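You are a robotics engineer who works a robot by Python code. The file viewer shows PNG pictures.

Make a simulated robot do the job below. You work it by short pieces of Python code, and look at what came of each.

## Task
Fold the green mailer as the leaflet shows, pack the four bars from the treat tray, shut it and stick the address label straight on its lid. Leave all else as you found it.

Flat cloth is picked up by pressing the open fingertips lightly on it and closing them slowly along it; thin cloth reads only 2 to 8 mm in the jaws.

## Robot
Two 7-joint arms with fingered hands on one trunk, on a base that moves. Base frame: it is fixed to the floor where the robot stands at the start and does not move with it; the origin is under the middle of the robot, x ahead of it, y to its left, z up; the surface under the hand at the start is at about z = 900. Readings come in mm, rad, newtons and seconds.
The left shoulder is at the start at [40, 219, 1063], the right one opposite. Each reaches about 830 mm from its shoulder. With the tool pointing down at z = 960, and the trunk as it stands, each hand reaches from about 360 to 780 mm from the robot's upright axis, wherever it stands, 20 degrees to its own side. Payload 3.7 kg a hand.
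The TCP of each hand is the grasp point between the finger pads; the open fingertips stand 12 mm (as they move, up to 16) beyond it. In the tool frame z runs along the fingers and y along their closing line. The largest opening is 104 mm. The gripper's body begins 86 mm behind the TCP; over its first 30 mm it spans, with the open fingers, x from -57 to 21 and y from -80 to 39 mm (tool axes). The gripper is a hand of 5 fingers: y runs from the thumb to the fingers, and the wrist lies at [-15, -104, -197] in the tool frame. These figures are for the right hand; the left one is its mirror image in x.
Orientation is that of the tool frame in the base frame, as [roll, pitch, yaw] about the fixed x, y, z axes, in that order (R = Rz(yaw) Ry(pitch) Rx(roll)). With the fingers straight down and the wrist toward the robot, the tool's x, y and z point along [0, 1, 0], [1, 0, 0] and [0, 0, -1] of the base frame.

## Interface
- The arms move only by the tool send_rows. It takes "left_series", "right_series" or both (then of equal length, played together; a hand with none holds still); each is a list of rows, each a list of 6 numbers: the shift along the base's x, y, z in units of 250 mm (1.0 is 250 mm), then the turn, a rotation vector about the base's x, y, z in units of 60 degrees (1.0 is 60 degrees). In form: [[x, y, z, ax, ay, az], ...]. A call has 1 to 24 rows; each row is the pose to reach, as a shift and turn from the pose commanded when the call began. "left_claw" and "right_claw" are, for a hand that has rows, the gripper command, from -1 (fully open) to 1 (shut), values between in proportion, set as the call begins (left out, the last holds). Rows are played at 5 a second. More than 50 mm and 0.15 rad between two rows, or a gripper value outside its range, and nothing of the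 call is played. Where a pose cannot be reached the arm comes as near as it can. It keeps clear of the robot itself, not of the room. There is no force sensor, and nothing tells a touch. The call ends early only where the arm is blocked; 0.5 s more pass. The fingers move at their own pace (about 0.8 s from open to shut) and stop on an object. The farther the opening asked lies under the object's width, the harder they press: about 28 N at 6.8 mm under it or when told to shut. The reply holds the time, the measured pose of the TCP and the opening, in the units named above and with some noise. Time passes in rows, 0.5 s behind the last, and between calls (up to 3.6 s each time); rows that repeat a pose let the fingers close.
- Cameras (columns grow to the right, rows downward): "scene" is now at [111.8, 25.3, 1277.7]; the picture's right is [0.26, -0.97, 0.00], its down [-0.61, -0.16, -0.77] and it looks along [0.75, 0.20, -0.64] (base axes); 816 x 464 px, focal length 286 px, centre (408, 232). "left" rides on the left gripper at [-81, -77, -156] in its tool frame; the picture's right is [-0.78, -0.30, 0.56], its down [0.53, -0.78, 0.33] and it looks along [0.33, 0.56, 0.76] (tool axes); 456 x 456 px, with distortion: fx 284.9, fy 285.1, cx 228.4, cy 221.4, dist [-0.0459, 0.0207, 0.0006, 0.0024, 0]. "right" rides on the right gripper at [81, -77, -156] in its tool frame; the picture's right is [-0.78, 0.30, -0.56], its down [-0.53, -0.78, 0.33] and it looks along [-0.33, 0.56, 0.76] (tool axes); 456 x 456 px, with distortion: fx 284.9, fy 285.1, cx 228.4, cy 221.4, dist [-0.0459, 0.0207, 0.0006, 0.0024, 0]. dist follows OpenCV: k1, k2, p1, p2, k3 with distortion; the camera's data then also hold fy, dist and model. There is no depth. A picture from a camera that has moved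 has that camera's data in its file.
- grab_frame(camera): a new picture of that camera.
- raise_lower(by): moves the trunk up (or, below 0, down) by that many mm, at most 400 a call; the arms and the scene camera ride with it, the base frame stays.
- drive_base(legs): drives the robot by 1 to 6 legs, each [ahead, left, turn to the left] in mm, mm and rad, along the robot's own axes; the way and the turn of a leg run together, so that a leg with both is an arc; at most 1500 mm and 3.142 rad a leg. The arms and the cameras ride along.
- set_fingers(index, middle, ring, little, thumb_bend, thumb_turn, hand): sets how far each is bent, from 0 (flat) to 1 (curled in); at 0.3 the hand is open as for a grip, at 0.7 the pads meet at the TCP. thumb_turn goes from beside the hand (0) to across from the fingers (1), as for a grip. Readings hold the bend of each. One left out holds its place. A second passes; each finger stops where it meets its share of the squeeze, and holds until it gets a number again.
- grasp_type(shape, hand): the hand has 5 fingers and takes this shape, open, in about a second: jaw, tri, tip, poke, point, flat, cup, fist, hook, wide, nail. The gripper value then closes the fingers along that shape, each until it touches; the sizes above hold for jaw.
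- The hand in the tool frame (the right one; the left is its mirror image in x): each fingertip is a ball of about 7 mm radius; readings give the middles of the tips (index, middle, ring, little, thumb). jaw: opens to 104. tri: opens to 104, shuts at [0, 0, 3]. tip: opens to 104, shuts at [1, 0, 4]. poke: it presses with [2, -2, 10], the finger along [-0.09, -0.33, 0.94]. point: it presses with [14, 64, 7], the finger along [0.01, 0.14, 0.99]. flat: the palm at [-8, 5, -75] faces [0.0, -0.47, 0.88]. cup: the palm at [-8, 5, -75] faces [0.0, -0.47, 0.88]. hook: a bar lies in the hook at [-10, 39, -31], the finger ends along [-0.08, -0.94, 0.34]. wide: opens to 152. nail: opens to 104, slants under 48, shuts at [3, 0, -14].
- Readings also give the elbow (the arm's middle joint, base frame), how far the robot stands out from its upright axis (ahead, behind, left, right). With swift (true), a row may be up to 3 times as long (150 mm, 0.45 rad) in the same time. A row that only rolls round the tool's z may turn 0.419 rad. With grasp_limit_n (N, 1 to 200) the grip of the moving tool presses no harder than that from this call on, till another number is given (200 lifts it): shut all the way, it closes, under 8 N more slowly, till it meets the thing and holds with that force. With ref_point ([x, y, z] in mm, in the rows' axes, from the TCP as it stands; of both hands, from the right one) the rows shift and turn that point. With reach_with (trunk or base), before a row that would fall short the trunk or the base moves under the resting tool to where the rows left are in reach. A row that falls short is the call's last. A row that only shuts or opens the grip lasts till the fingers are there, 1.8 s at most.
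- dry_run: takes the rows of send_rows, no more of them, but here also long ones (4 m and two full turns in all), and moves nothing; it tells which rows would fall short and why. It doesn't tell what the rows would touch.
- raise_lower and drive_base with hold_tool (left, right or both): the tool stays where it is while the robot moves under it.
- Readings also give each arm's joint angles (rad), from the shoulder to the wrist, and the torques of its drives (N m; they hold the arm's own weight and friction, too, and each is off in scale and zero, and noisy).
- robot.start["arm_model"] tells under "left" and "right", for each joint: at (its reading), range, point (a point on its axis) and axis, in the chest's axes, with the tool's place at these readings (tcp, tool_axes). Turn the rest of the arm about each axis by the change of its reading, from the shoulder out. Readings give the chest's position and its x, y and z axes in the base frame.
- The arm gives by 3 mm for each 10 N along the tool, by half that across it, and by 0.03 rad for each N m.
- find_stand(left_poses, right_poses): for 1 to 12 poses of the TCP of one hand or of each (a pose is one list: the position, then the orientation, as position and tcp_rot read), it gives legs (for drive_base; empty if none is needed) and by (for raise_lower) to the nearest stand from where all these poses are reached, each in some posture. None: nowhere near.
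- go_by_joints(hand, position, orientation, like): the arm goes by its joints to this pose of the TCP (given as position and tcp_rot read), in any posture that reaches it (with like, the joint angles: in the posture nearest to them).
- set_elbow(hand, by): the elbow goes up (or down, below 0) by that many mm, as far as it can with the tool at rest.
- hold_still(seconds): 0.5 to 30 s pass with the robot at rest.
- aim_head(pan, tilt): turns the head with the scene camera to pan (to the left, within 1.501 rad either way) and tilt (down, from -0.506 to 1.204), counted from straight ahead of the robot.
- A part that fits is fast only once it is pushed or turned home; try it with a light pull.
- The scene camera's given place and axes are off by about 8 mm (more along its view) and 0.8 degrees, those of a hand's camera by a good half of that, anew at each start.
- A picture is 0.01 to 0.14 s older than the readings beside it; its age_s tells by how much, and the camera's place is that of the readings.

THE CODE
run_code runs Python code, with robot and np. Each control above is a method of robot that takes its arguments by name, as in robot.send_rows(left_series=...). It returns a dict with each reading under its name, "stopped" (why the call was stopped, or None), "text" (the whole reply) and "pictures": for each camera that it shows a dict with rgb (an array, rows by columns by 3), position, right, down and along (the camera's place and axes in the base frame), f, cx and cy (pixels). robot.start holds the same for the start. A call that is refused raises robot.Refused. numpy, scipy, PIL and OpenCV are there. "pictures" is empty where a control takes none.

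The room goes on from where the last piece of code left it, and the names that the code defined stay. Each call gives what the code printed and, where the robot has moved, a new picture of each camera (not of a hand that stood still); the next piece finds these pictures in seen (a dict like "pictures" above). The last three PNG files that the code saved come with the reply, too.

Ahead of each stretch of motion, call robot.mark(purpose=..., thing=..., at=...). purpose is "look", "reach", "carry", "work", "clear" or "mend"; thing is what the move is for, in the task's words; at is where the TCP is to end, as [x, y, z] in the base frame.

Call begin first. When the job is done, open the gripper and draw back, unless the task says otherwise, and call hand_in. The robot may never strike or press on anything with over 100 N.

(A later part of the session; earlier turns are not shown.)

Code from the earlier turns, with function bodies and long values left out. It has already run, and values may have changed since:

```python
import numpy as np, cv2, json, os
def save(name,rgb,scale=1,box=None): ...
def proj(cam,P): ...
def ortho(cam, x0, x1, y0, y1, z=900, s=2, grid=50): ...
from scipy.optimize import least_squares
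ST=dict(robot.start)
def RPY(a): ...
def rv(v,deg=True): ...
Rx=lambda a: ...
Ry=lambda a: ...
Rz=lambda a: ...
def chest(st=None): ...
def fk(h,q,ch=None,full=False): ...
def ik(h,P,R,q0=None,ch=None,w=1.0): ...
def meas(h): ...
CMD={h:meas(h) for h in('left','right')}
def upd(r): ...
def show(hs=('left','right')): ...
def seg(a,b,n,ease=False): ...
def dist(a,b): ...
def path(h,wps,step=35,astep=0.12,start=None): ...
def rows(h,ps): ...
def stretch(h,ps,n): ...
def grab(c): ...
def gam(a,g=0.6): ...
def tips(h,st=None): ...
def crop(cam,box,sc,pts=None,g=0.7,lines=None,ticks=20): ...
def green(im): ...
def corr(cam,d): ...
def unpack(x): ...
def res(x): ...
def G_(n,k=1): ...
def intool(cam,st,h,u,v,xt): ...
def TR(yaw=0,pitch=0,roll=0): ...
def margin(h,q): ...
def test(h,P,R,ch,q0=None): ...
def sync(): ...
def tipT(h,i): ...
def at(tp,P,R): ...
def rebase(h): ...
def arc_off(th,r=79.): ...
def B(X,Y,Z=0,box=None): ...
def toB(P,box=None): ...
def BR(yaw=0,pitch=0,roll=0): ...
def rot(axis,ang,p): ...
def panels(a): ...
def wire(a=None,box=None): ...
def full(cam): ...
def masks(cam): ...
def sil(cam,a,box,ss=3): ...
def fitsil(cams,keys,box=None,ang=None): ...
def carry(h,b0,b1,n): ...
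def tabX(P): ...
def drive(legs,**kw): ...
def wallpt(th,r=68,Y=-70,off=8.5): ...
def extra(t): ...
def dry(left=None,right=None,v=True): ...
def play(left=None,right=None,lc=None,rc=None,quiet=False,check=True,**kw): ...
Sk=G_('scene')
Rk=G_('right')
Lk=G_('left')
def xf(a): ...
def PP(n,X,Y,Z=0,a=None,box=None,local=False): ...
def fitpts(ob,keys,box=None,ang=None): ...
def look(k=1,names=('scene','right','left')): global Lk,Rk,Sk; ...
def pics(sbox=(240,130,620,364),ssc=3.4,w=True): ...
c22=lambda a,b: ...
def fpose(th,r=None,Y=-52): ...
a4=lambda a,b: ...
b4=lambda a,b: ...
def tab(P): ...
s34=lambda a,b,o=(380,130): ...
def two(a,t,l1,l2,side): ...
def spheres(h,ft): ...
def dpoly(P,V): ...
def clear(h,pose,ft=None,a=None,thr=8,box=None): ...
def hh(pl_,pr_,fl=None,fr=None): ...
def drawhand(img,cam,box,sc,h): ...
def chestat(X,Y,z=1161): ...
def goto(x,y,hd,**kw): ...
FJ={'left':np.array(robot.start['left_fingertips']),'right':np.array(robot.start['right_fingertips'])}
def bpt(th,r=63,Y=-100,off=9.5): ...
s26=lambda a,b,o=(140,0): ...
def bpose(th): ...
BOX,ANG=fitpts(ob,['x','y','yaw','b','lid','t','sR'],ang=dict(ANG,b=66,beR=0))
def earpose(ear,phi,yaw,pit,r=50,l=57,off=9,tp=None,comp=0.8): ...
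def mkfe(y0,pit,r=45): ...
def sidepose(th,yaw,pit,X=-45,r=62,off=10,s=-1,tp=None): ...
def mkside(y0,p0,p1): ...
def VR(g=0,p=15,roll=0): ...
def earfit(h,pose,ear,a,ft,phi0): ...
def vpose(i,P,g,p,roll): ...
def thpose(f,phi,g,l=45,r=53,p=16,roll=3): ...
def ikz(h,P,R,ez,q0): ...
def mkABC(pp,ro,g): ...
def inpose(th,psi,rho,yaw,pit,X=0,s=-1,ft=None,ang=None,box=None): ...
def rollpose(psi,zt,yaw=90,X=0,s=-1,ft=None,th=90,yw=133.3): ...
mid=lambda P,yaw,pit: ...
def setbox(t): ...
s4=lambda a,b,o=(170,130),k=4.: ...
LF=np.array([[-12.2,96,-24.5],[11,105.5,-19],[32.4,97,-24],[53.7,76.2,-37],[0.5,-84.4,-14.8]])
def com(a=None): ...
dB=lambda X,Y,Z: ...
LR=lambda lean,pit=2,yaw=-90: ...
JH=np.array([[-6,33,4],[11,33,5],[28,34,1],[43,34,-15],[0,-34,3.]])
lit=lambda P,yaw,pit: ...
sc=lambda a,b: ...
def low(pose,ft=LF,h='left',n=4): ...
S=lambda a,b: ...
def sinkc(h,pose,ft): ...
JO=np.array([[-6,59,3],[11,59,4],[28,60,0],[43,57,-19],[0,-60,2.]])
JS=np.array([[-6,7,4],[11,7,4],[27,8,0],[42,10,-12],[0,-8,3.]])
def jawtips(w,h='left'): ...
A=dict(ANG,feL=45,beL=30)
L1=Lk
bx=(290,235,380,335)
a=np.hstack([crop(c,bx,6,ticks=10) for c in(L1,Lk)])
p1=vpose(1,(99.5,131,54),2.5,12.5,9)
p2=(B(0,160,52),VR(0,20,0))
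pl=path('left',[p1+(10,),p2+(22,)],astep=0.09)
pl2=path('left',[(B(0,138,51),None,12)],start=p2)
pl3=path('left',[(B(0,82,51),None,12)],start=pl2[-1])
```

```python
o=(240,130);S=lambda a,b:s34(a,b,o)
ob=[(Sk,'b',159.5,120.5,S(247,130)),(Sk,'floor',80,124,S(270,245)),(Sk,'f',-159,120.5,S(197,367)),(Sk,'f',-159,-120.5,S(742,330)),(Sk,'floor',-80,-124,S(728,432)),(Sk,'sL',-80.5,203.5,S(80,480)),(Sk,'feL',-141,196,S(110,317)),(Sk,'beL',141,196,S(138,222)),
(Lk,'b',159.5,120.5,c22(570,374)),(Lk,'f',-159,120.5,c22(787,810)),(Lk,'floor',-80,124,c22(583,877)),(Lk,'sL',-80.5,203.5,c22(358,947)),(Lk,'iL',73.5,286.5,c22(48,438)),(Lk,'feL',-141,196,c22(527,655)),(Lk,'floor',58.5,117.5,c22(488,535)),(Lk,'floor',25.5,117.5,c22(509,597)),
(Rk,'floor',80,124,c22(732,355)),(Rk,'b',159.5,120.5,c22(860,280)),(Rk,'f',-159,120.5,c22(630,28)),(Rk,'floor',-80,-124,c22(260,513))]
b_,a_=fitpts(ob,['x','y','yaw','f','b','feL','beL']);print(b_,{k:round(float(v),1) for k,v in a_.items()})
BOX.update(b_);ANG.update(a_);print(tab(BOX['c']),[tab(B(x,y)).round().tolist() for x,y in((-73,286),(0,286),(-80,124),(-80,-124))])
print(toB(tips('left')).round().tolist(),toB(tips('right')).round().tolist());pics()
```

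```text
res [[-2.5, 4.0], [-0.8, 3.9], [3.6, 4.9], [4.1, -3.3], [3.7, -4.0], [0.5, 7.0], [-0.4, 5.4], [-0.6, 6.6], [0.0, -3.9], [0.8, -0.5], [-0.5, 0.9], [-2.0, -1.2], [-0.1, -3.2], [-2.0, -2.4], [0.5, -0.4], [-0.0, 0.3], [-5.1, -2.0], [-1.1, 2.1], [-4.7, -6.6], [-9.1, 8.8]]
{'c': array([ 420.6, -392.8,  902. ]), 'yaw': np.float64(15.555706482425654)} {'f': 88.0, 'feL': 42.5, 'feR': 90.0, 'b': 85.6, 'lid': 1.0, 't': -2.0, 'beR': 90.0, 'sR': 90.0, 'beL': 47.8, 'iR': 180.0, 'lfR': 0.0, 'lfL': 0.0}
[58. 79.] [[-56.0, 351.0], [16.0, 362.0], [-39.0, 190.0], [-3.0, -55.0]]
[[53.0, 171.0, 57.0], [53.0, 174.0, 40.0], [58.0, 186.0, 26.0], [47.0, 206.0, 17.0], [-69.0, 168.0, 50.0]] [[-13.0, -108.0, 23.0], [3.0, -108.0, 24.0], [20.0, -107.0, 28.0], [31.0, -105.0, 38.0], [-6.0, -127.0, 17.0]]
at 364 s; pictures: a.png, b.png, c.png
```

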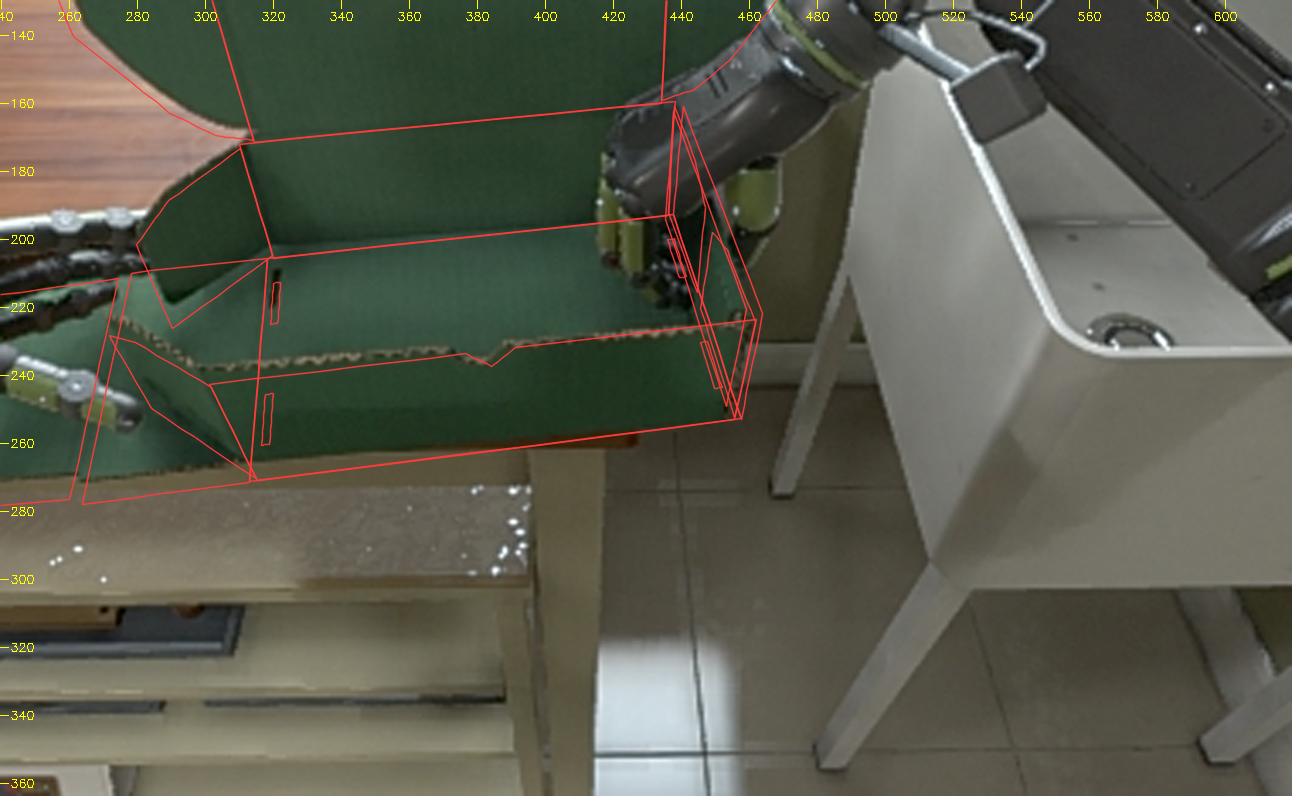

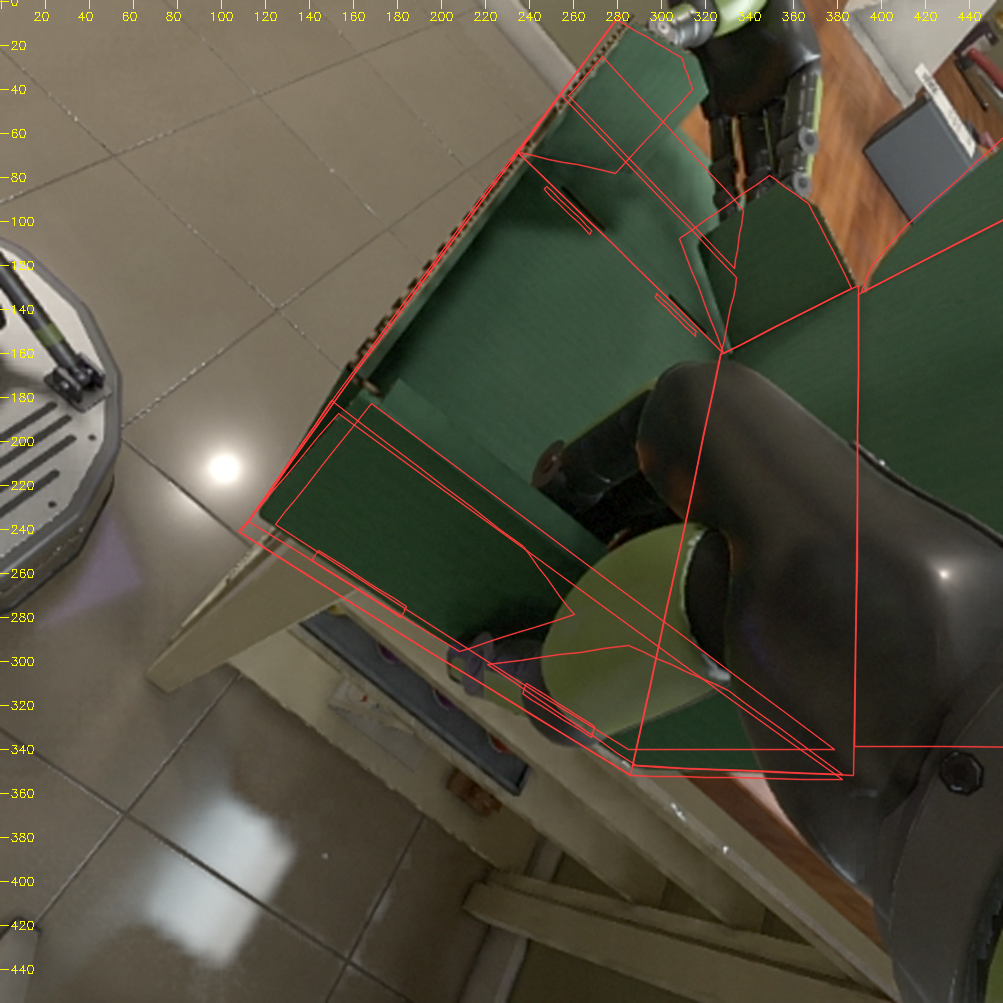

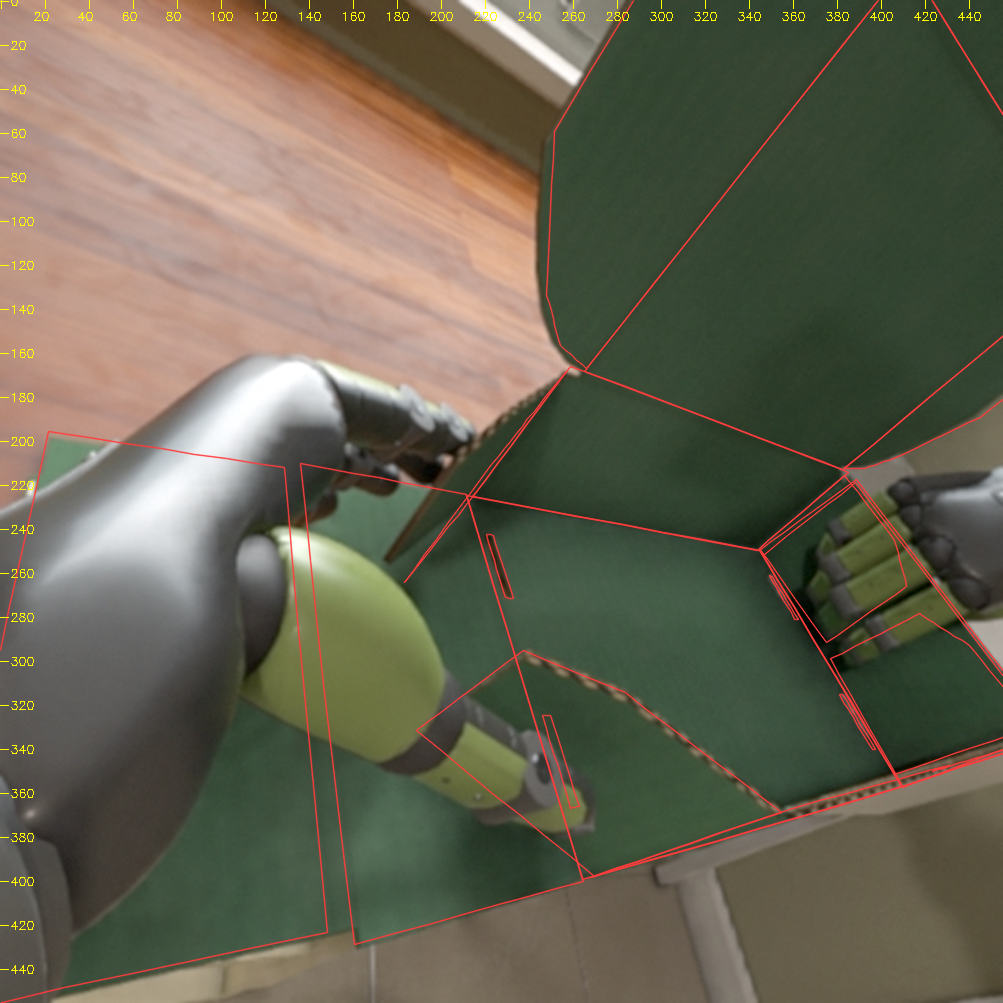

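```python
def RB(b): return Rz(b['yaw'])@Rx(b.get('roll',0))@Ry(b.get('pit',0))
def B(X,Y,Z=0,box=None):
    b=box or BOX;return b['c']+RB(b)@np.array([X,Y,Z],float)
def toB(P,box=None):
    b=box or BOX;return (np.array(P,float)-b['c'])@RB(b)
def wire(a=None,box=None):
    b=box or BOX;return [b['c']+p@RB(b).T for p in panels(ANG if a is None else a).values()]
def fitpts(ob,keys,box=None,ang=None,v=True):
    box=dict(box or BOX);ang=dict(ANG if ang is None else ang)
    def un(x):
        b=dict(box);b['c']=box['c'].copy();a=dict(ang)
        for k,v in zip(keys,x):
            if k in('x','y','z'):b['c']['xyz'.index(k)]+=v
            elif k in('yaw','roll','pit'):b[k]=float(b.get(k,0)+v)
            else:a[k]=float(a.get(k,0)+v)
        return b,a
    def f(x):
        b,a=un(x);return np.r_[np.concatenate([proj(c,PP(n,X,Y,0,a,b))[0]-np.array(uv) for c,n,X,Y,uv in ob]),x*0.01]
    s=least_squares(f,np.zeros(len(keys)),loss='soft_l1')
    b,a=un(s.x)
    if v: print('res',s.fun[:2*len(ob)].reshape(-1,2).round(1).tolist());print(b,{k:round(float(a[k]),1) for k in keys if k in a})
    return b,a
b_,a_=fitpts(ob,['x','y','z','yaw','roll','pit','f','b','feL','beL','sL'])
BOX.update(b_);ANG.update(a_);print([B(x,y).round().tolist() for x,y in((-80,124),(80,124),(-80,-124),(80,-124))],PP('iL',0,286.5))
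print(toB(tips('left')).round().tolist(),toB(tips('right')).round().tolist());pics()
```

```text
res [[-2.3, 3.6], [-0.8, 3.8], [1.8, 4.3], [3.6, -2.2], [3.2, -2.8], [-0.5, 6.9], [-0.7, 3.7], [-0.6, 5.9], [0.5, -4.5], [1.9, -0.9], [-0.8, 1.1], [-6.3, -2.0], [-0.2, -0.3], [-1.0, -7.2], [0.8, -0.6], [0.1, -0.1], [-4.9, -2.2], [-0.4, 2.4], [-2.8, -9.2], [-11.7, 2.3]]
{'c': array([ 418.5, -392.4,  903. ]), 'yaw': 14.754420683314368, 'roll': 0.09655919932958497, 'pit': 0.5241654995300599} {'f': 87.5, 'b': 85.6, 'feL': 43.8, 'beL': 48.6, 'sL': -2.1}
[[310.0, -293.0, 904.0], [464.0, -252.0, 903.0], [373.0, -533.0, 904.0], [527.0, -492.0, 902.0]] [ 345.5 -115.4  897.5]
[[52.0, 171.0, 56.0], [52.0, 174.0, 39.0], [57.0, 186.0, 25.0], [45.0, 206.0, 16.0], [-70.0, 166.0, 48.0]] [[-9.0, -109.0, 22.0], [6.0, -109.0, 23.0], [23.0, -108.0, 27.0], [34.0, -106.0, 37.0], [-3.0, -128.0, 16.0]]
at 364 s; pictures: a.png, b.png, c.png
```

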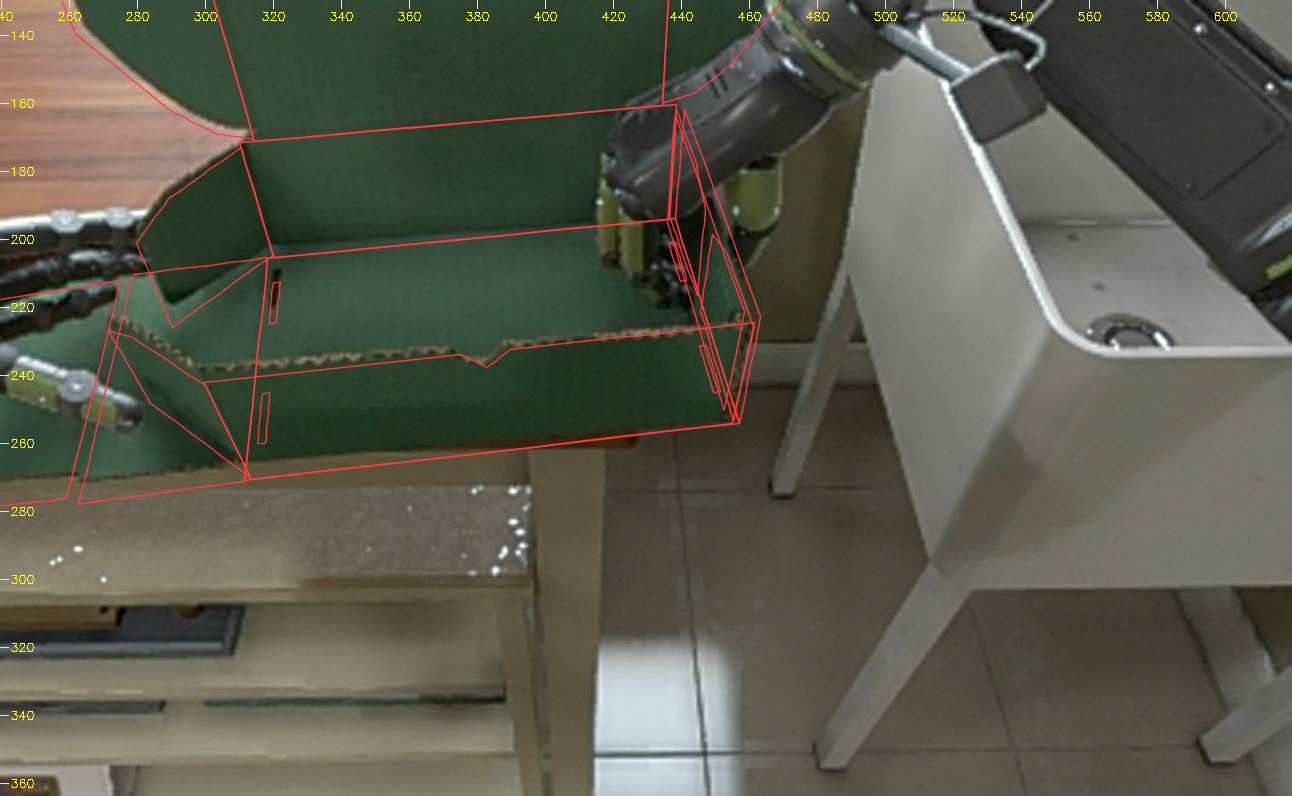

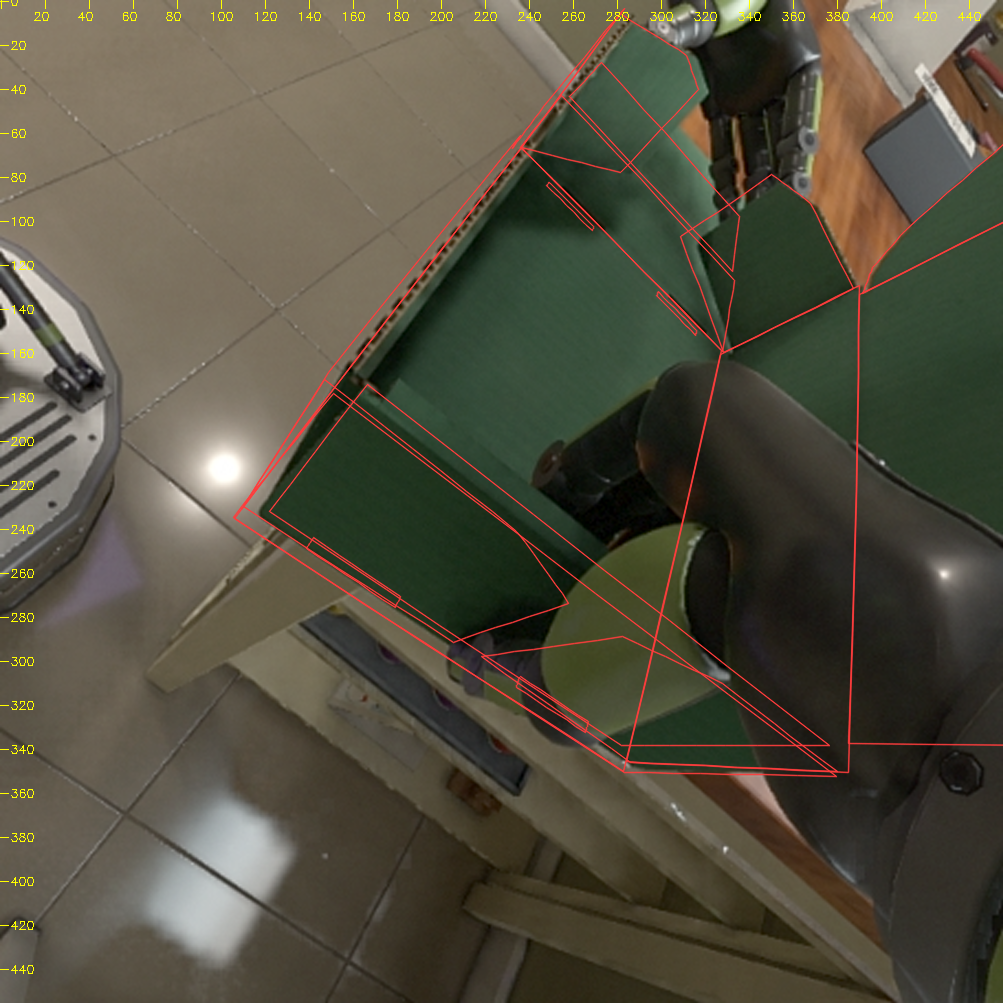

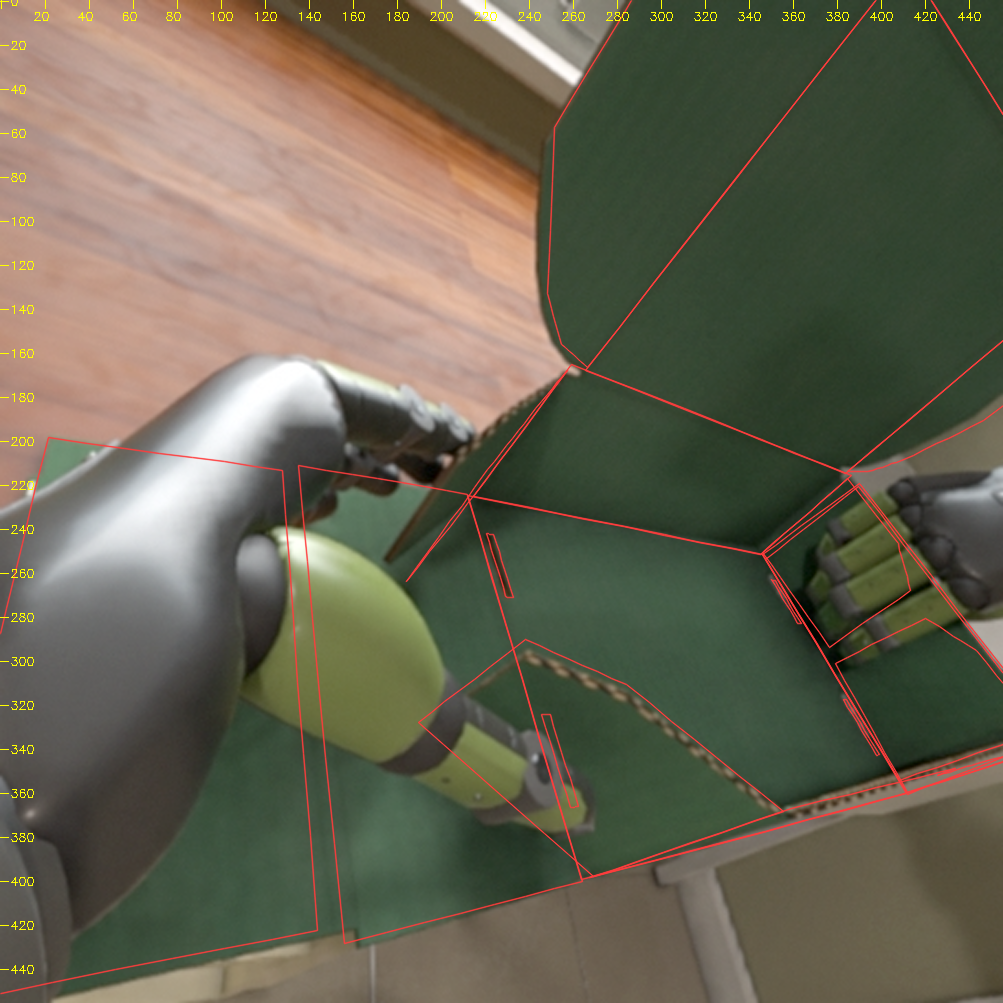

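```python
BOX.update(c=np.array([414.,-386,902]),yaw=17.5,roll=0,pit=0);ANG.update(sL=0,f=86,b=86)
look(2);pics()
```

```text
at 365 s; pictures: a.png, b.png, c.png
```

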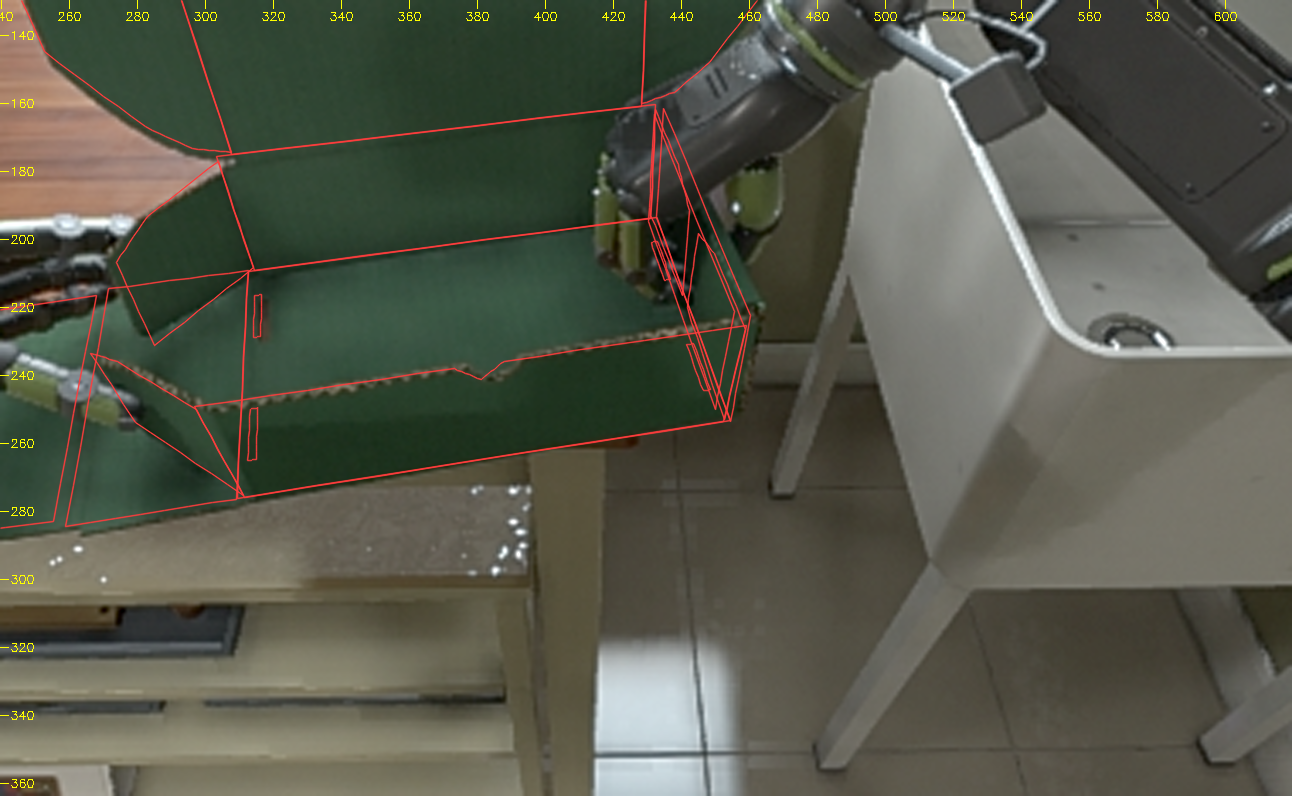

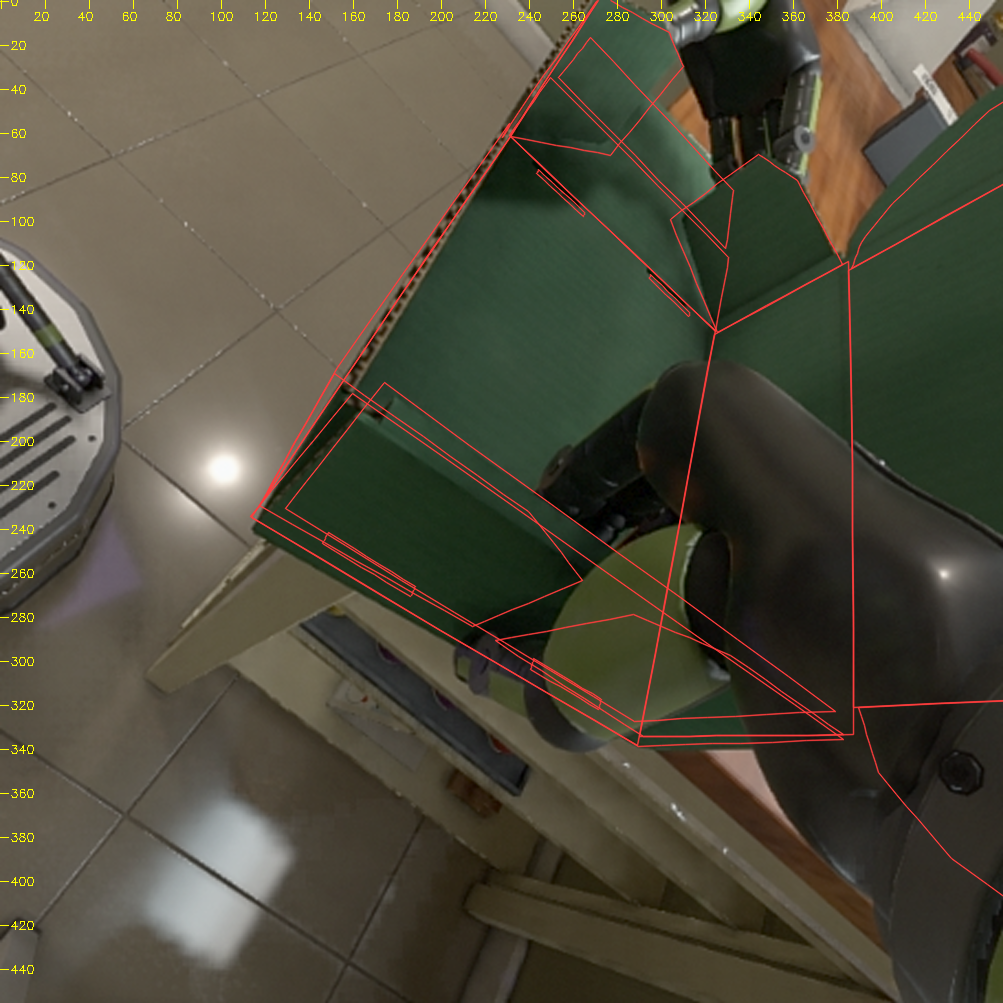

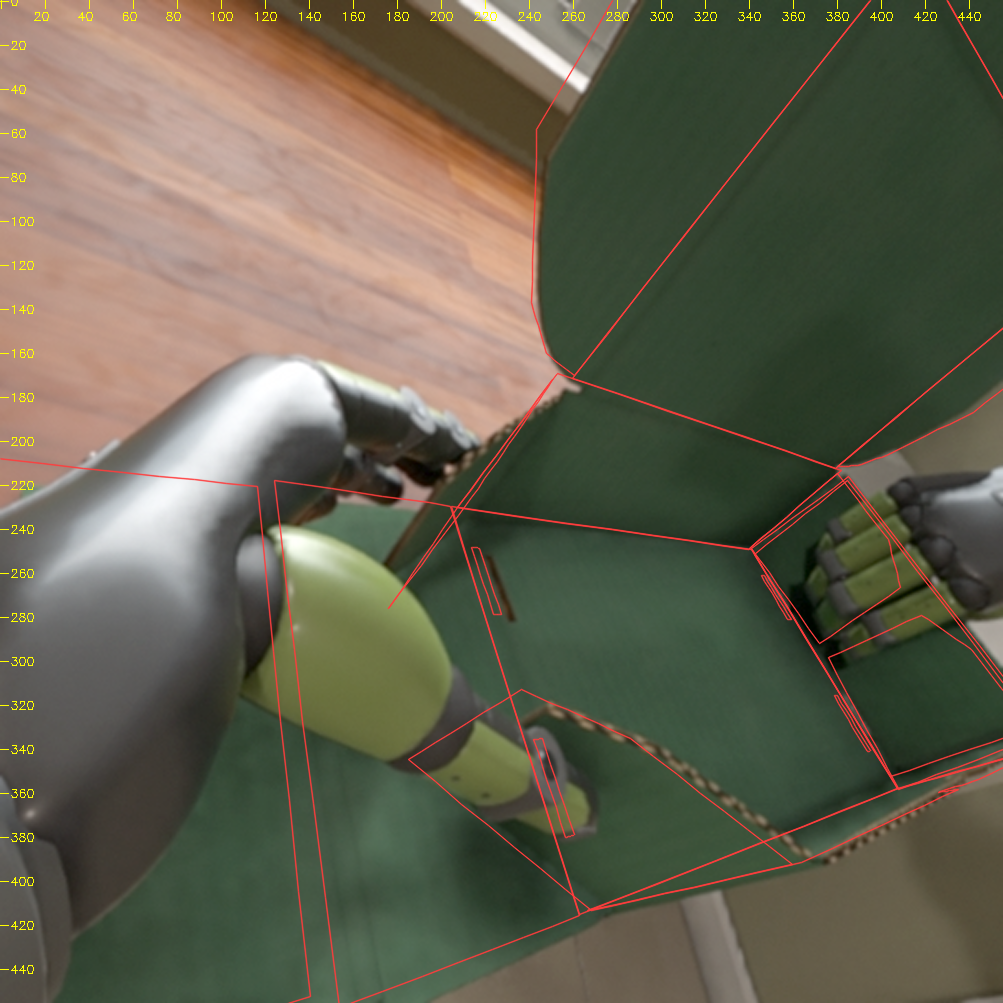

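```python
ims=[]
for i in range(4):
    c=G_('scene');ims.append(crop(c,(200,150,480,300),2.2,lines=wire(),ticks=0))
    r=upd(robot.hold_still(seconds=0.5));print(ST['time_s'],toB(tips('right')).round().tolist(),ST['right_bend'])
save('a.png',np.vstack([np.hstack(ims[:2]),np.hstack(ims[2:])]))
```

```text
365.1 [[-11.0, -118.0, 23.0], [3.0, -117.0, 24.0], [19.0, -117.0, 28.0], [31.0, -117.0, 39.0], [-6.0, -136.0, 16.0]] [0.74, 0.74, 0.74, 0.75, 0.63, 1.0]
365.8 [[-13.0, -119.0, 23.0], [3.0, -119.0, 27.0], [18.0, -121.0, 31.0], [31.0, -117.0, 39.0], [-6.0, -138.0, 17.0]] [0.75, 0.75, 0.76, 0.75, 0.62, 1.0]
366.3 [[-13.0, -119.0, 24.0], [3.0, -120.0, 26.0], [18.0, -121.0, 31.0], [31.0, -117.0, 39.0], [-6.0, -138.0, 17.0]] [0.75, 0.75, 0.76, 0.75, 0.62, 1.0]
366.9 [[-13.0, -119.0, 24.0], [3.0, -120.0, 26.0], [18.0, -121.0, 31.0], [31.0, -117.0, 39.0], [-6.0, -138.0, 17.0]] [0.75, 0.75, 0.76, 0.75, 0.62, 1.0]
at 367 s; pictures: scene, a.png
```

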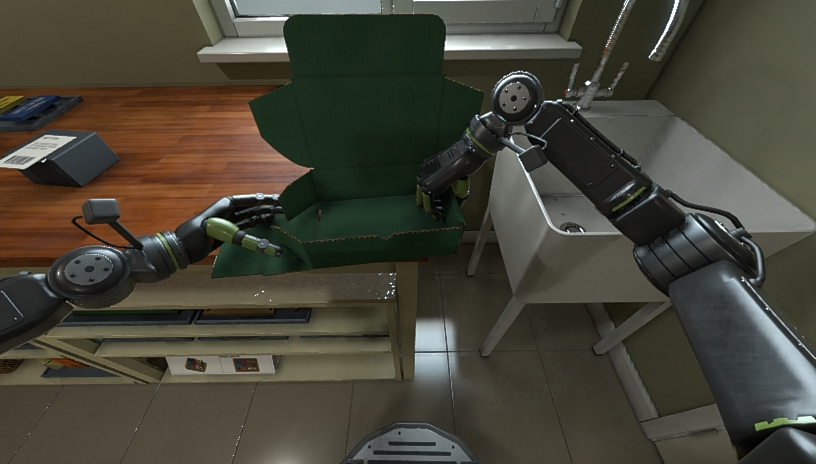

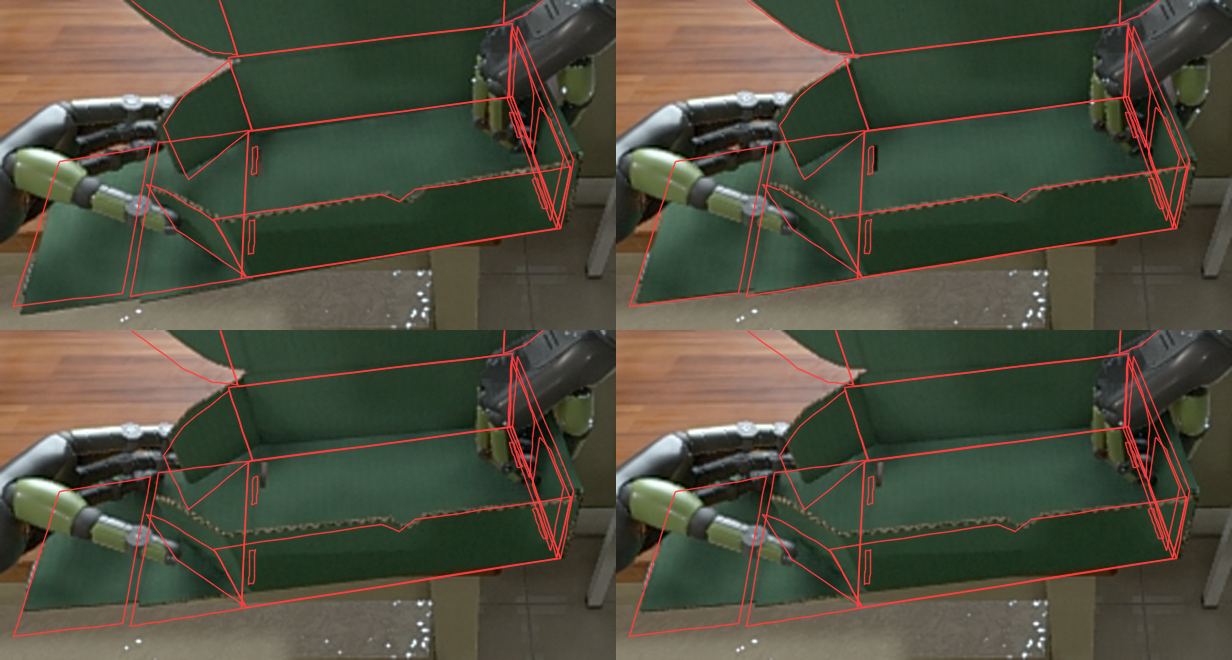

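```python
look(2);pics(w=False)
```

```text
at 367 s; pictures: a.png, b.png, c.png
```

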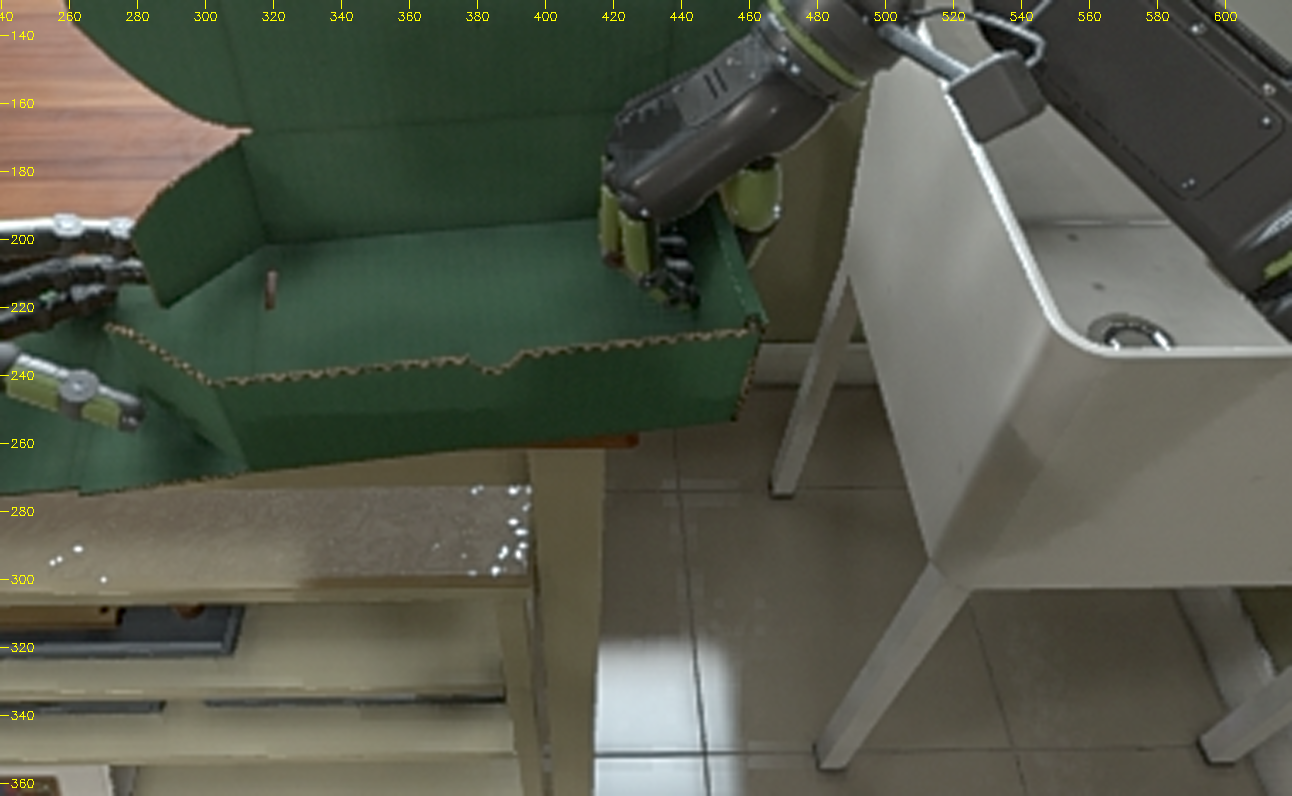

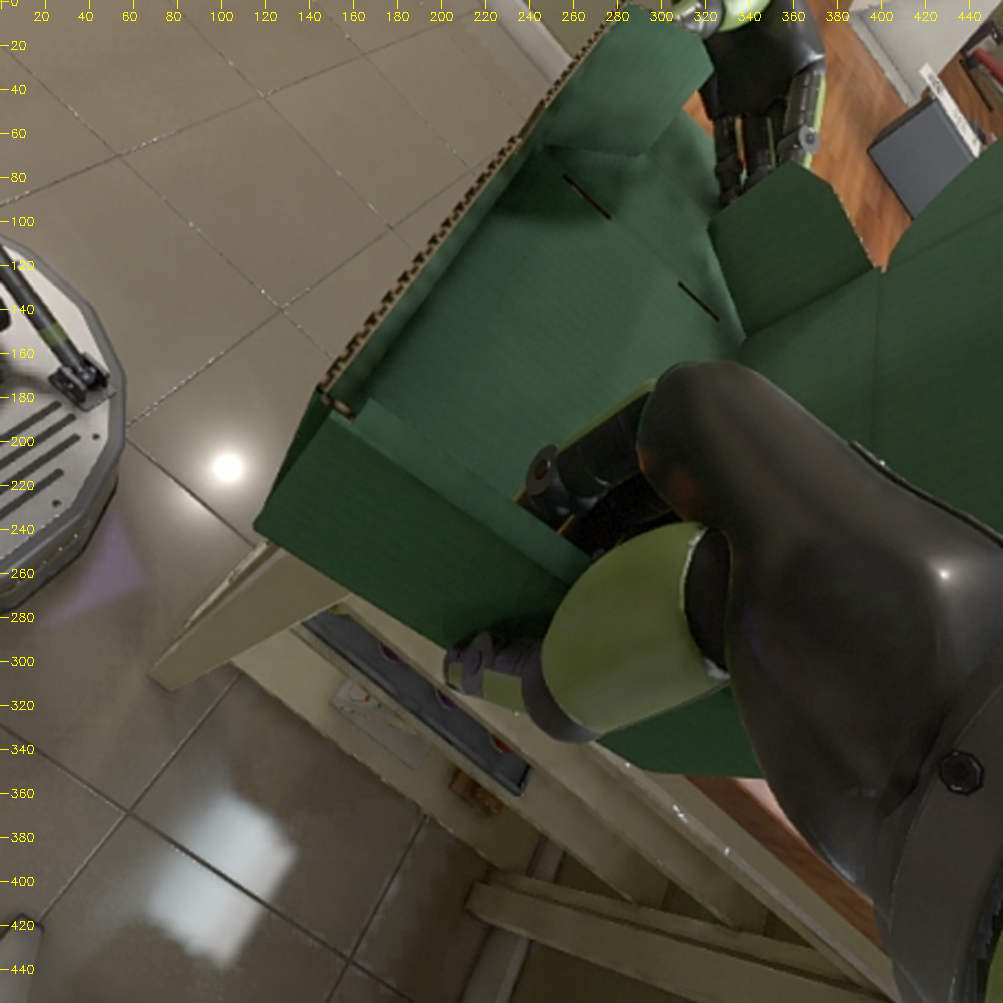

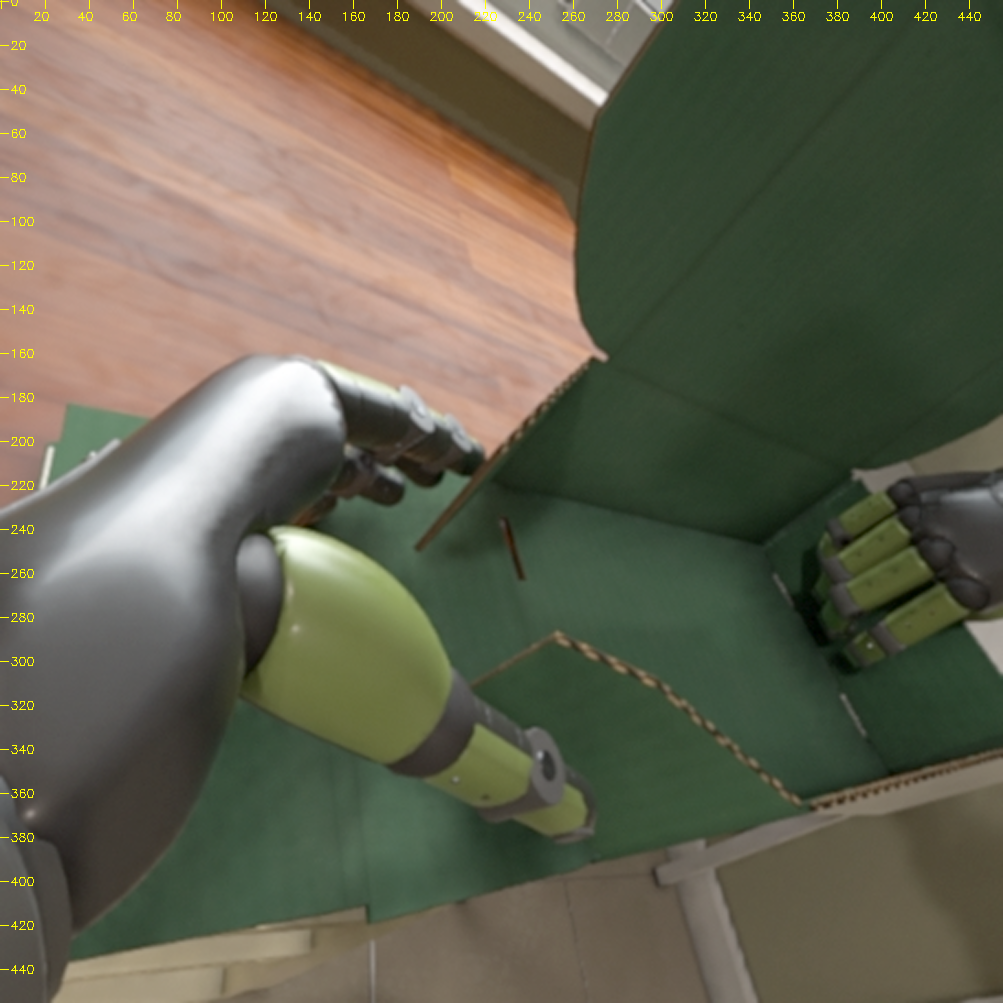

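```python
o=(240,130);S=lambda a,b:s34(a,b,o)
ob=[(Sk,'b',159.5,120.5,S(242,136)),(Sk,'floor',80,122,S(268,244)),(Sk,'f',-159,120.5,S(210,384)),(Sk,'f',-159,-120.5,S(752,330)),(Sk,'floor',-80,-124,S(735,421)),(Sk,'sL',-80.5,203.5,S(80,495)),(Sk,'feL',-141,196,S(105,326)),(Sk,'beL',141,196,S(132,230)),(Sk,'beL',82,196,S(162,307)),(Sk,'floor',-80,122,S(247,471)),
(Lk,'b',159.5,120.5,c22(596,360)),(Lk,'f',-159,120.5,c22(806,808)),(Lk,'floor',-80,124,c22(592,863)),(Lk,'sL',-80.5,203.5,c22(368,921)),(Lk,'iL',73.5,286.5,c22(66,404)),(Lk,'feL',-141,196,c22(557,635)),(Lk,'floor',58.5,117.5,c22(504,519)),(Lk,'floor',25.5,117.5,c22(522,579)),(Lk,'beL',82,196,c22(418,549)),
(Rk,'floor',80,122,c22(745,338)),(Rk,'b',159.5,120.5,c22(876,268)),(Rk,'floor',-80,-124,c22(255,527)),(Rk,'f',-159,-120.5,c22(322,390)),(Rk,'floor',-58.5,117.5,c22(565,176)),(Rk,'floor',58.5,117.5,c22(718,320))]
b_,a_=fitpts(ob,['x','y','z','yaw','roll','pit','f','b','feL','beL','sL'])
BOX.update(b_);ANG.update(a_);print([B(x,y).round().tolist() for x,y in((-80,124),(80,124),(-80,-124),(80,-124))],PP('iL',0,286.5))
print(tab(BOX['c']),[tab(B(x,y)).round().tolist() for x,y in((-73,286),(0,286),(-80,124),(-80,-124))])
print(toB(tips('left')).round().tolist(),toB(tips('right')).round().tolist(),com(),tab(B(*com()[0])));pics()
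```

```text
res [[-0.9, -2.0], [0.2, -1.0], [0.4, -2.0], [3.1, -2.0], [1.5, -1.6], [-0.1, -1.1], [-0.2, -1.3], [-0.9, -0.0], [0.6, 1.0], [1.4, -0.8], [0.2, -3.3], [5.0, -0.8], [0.1, 0.1], [-2.2, 1.1], [-3.5, -0.6], [-1.6, -0.2], [-1.0, -1.4], [-0.3, 0.5], [-6.0, 2.8], [-0.6, 3.0], [2.9, -0.8], [-4.4, 2.8], [-3.3, -0.3], [-2.1, 1.3], [-0.5, 2.4]]
{'c': array([ 423.3, -392.9,  907.3]), 'yaw': 15.351529885821884, 'roll': 1.5893800482170188, 'pit': -1.7591062720348083} {'f': 86.4, 'b': 88.4, 'feL': 41.9, 'beL': 44.0, 'sL': -2.0}
[[313.0, -295.0, 908.0], [468.0, -252.0, 913.0], [379.0, -534.0, 901.0], [533.0, -491.0, 906.0]] [ 347.7 -116.7  909.5]
[60.6 78.6] [[-52.0, 351.0], [20.0, 362.0], [-36.0, 190.0], [-1.0, -55.0]]
[[41.0, 171.0, 43.0], [48.0, 177.0, 29.0], [47.0, 185.0, 14.0], [44.0, 208.0, 5.0], [-70.0, 169.0, 43.0]] [[-15.0, -110.0, 22.0], [1.0, -110.0, 24.0], [16.0, -110.0, 28.0], [29.0, -106.0, 36.0], [-7.0, -129.0, 15.0]] (array([25.3, 10.6, 71.6]), np.float64(213517.25)) [82.3 90.4]
at 367 s; pictures: a.png, b.png, c.png
```

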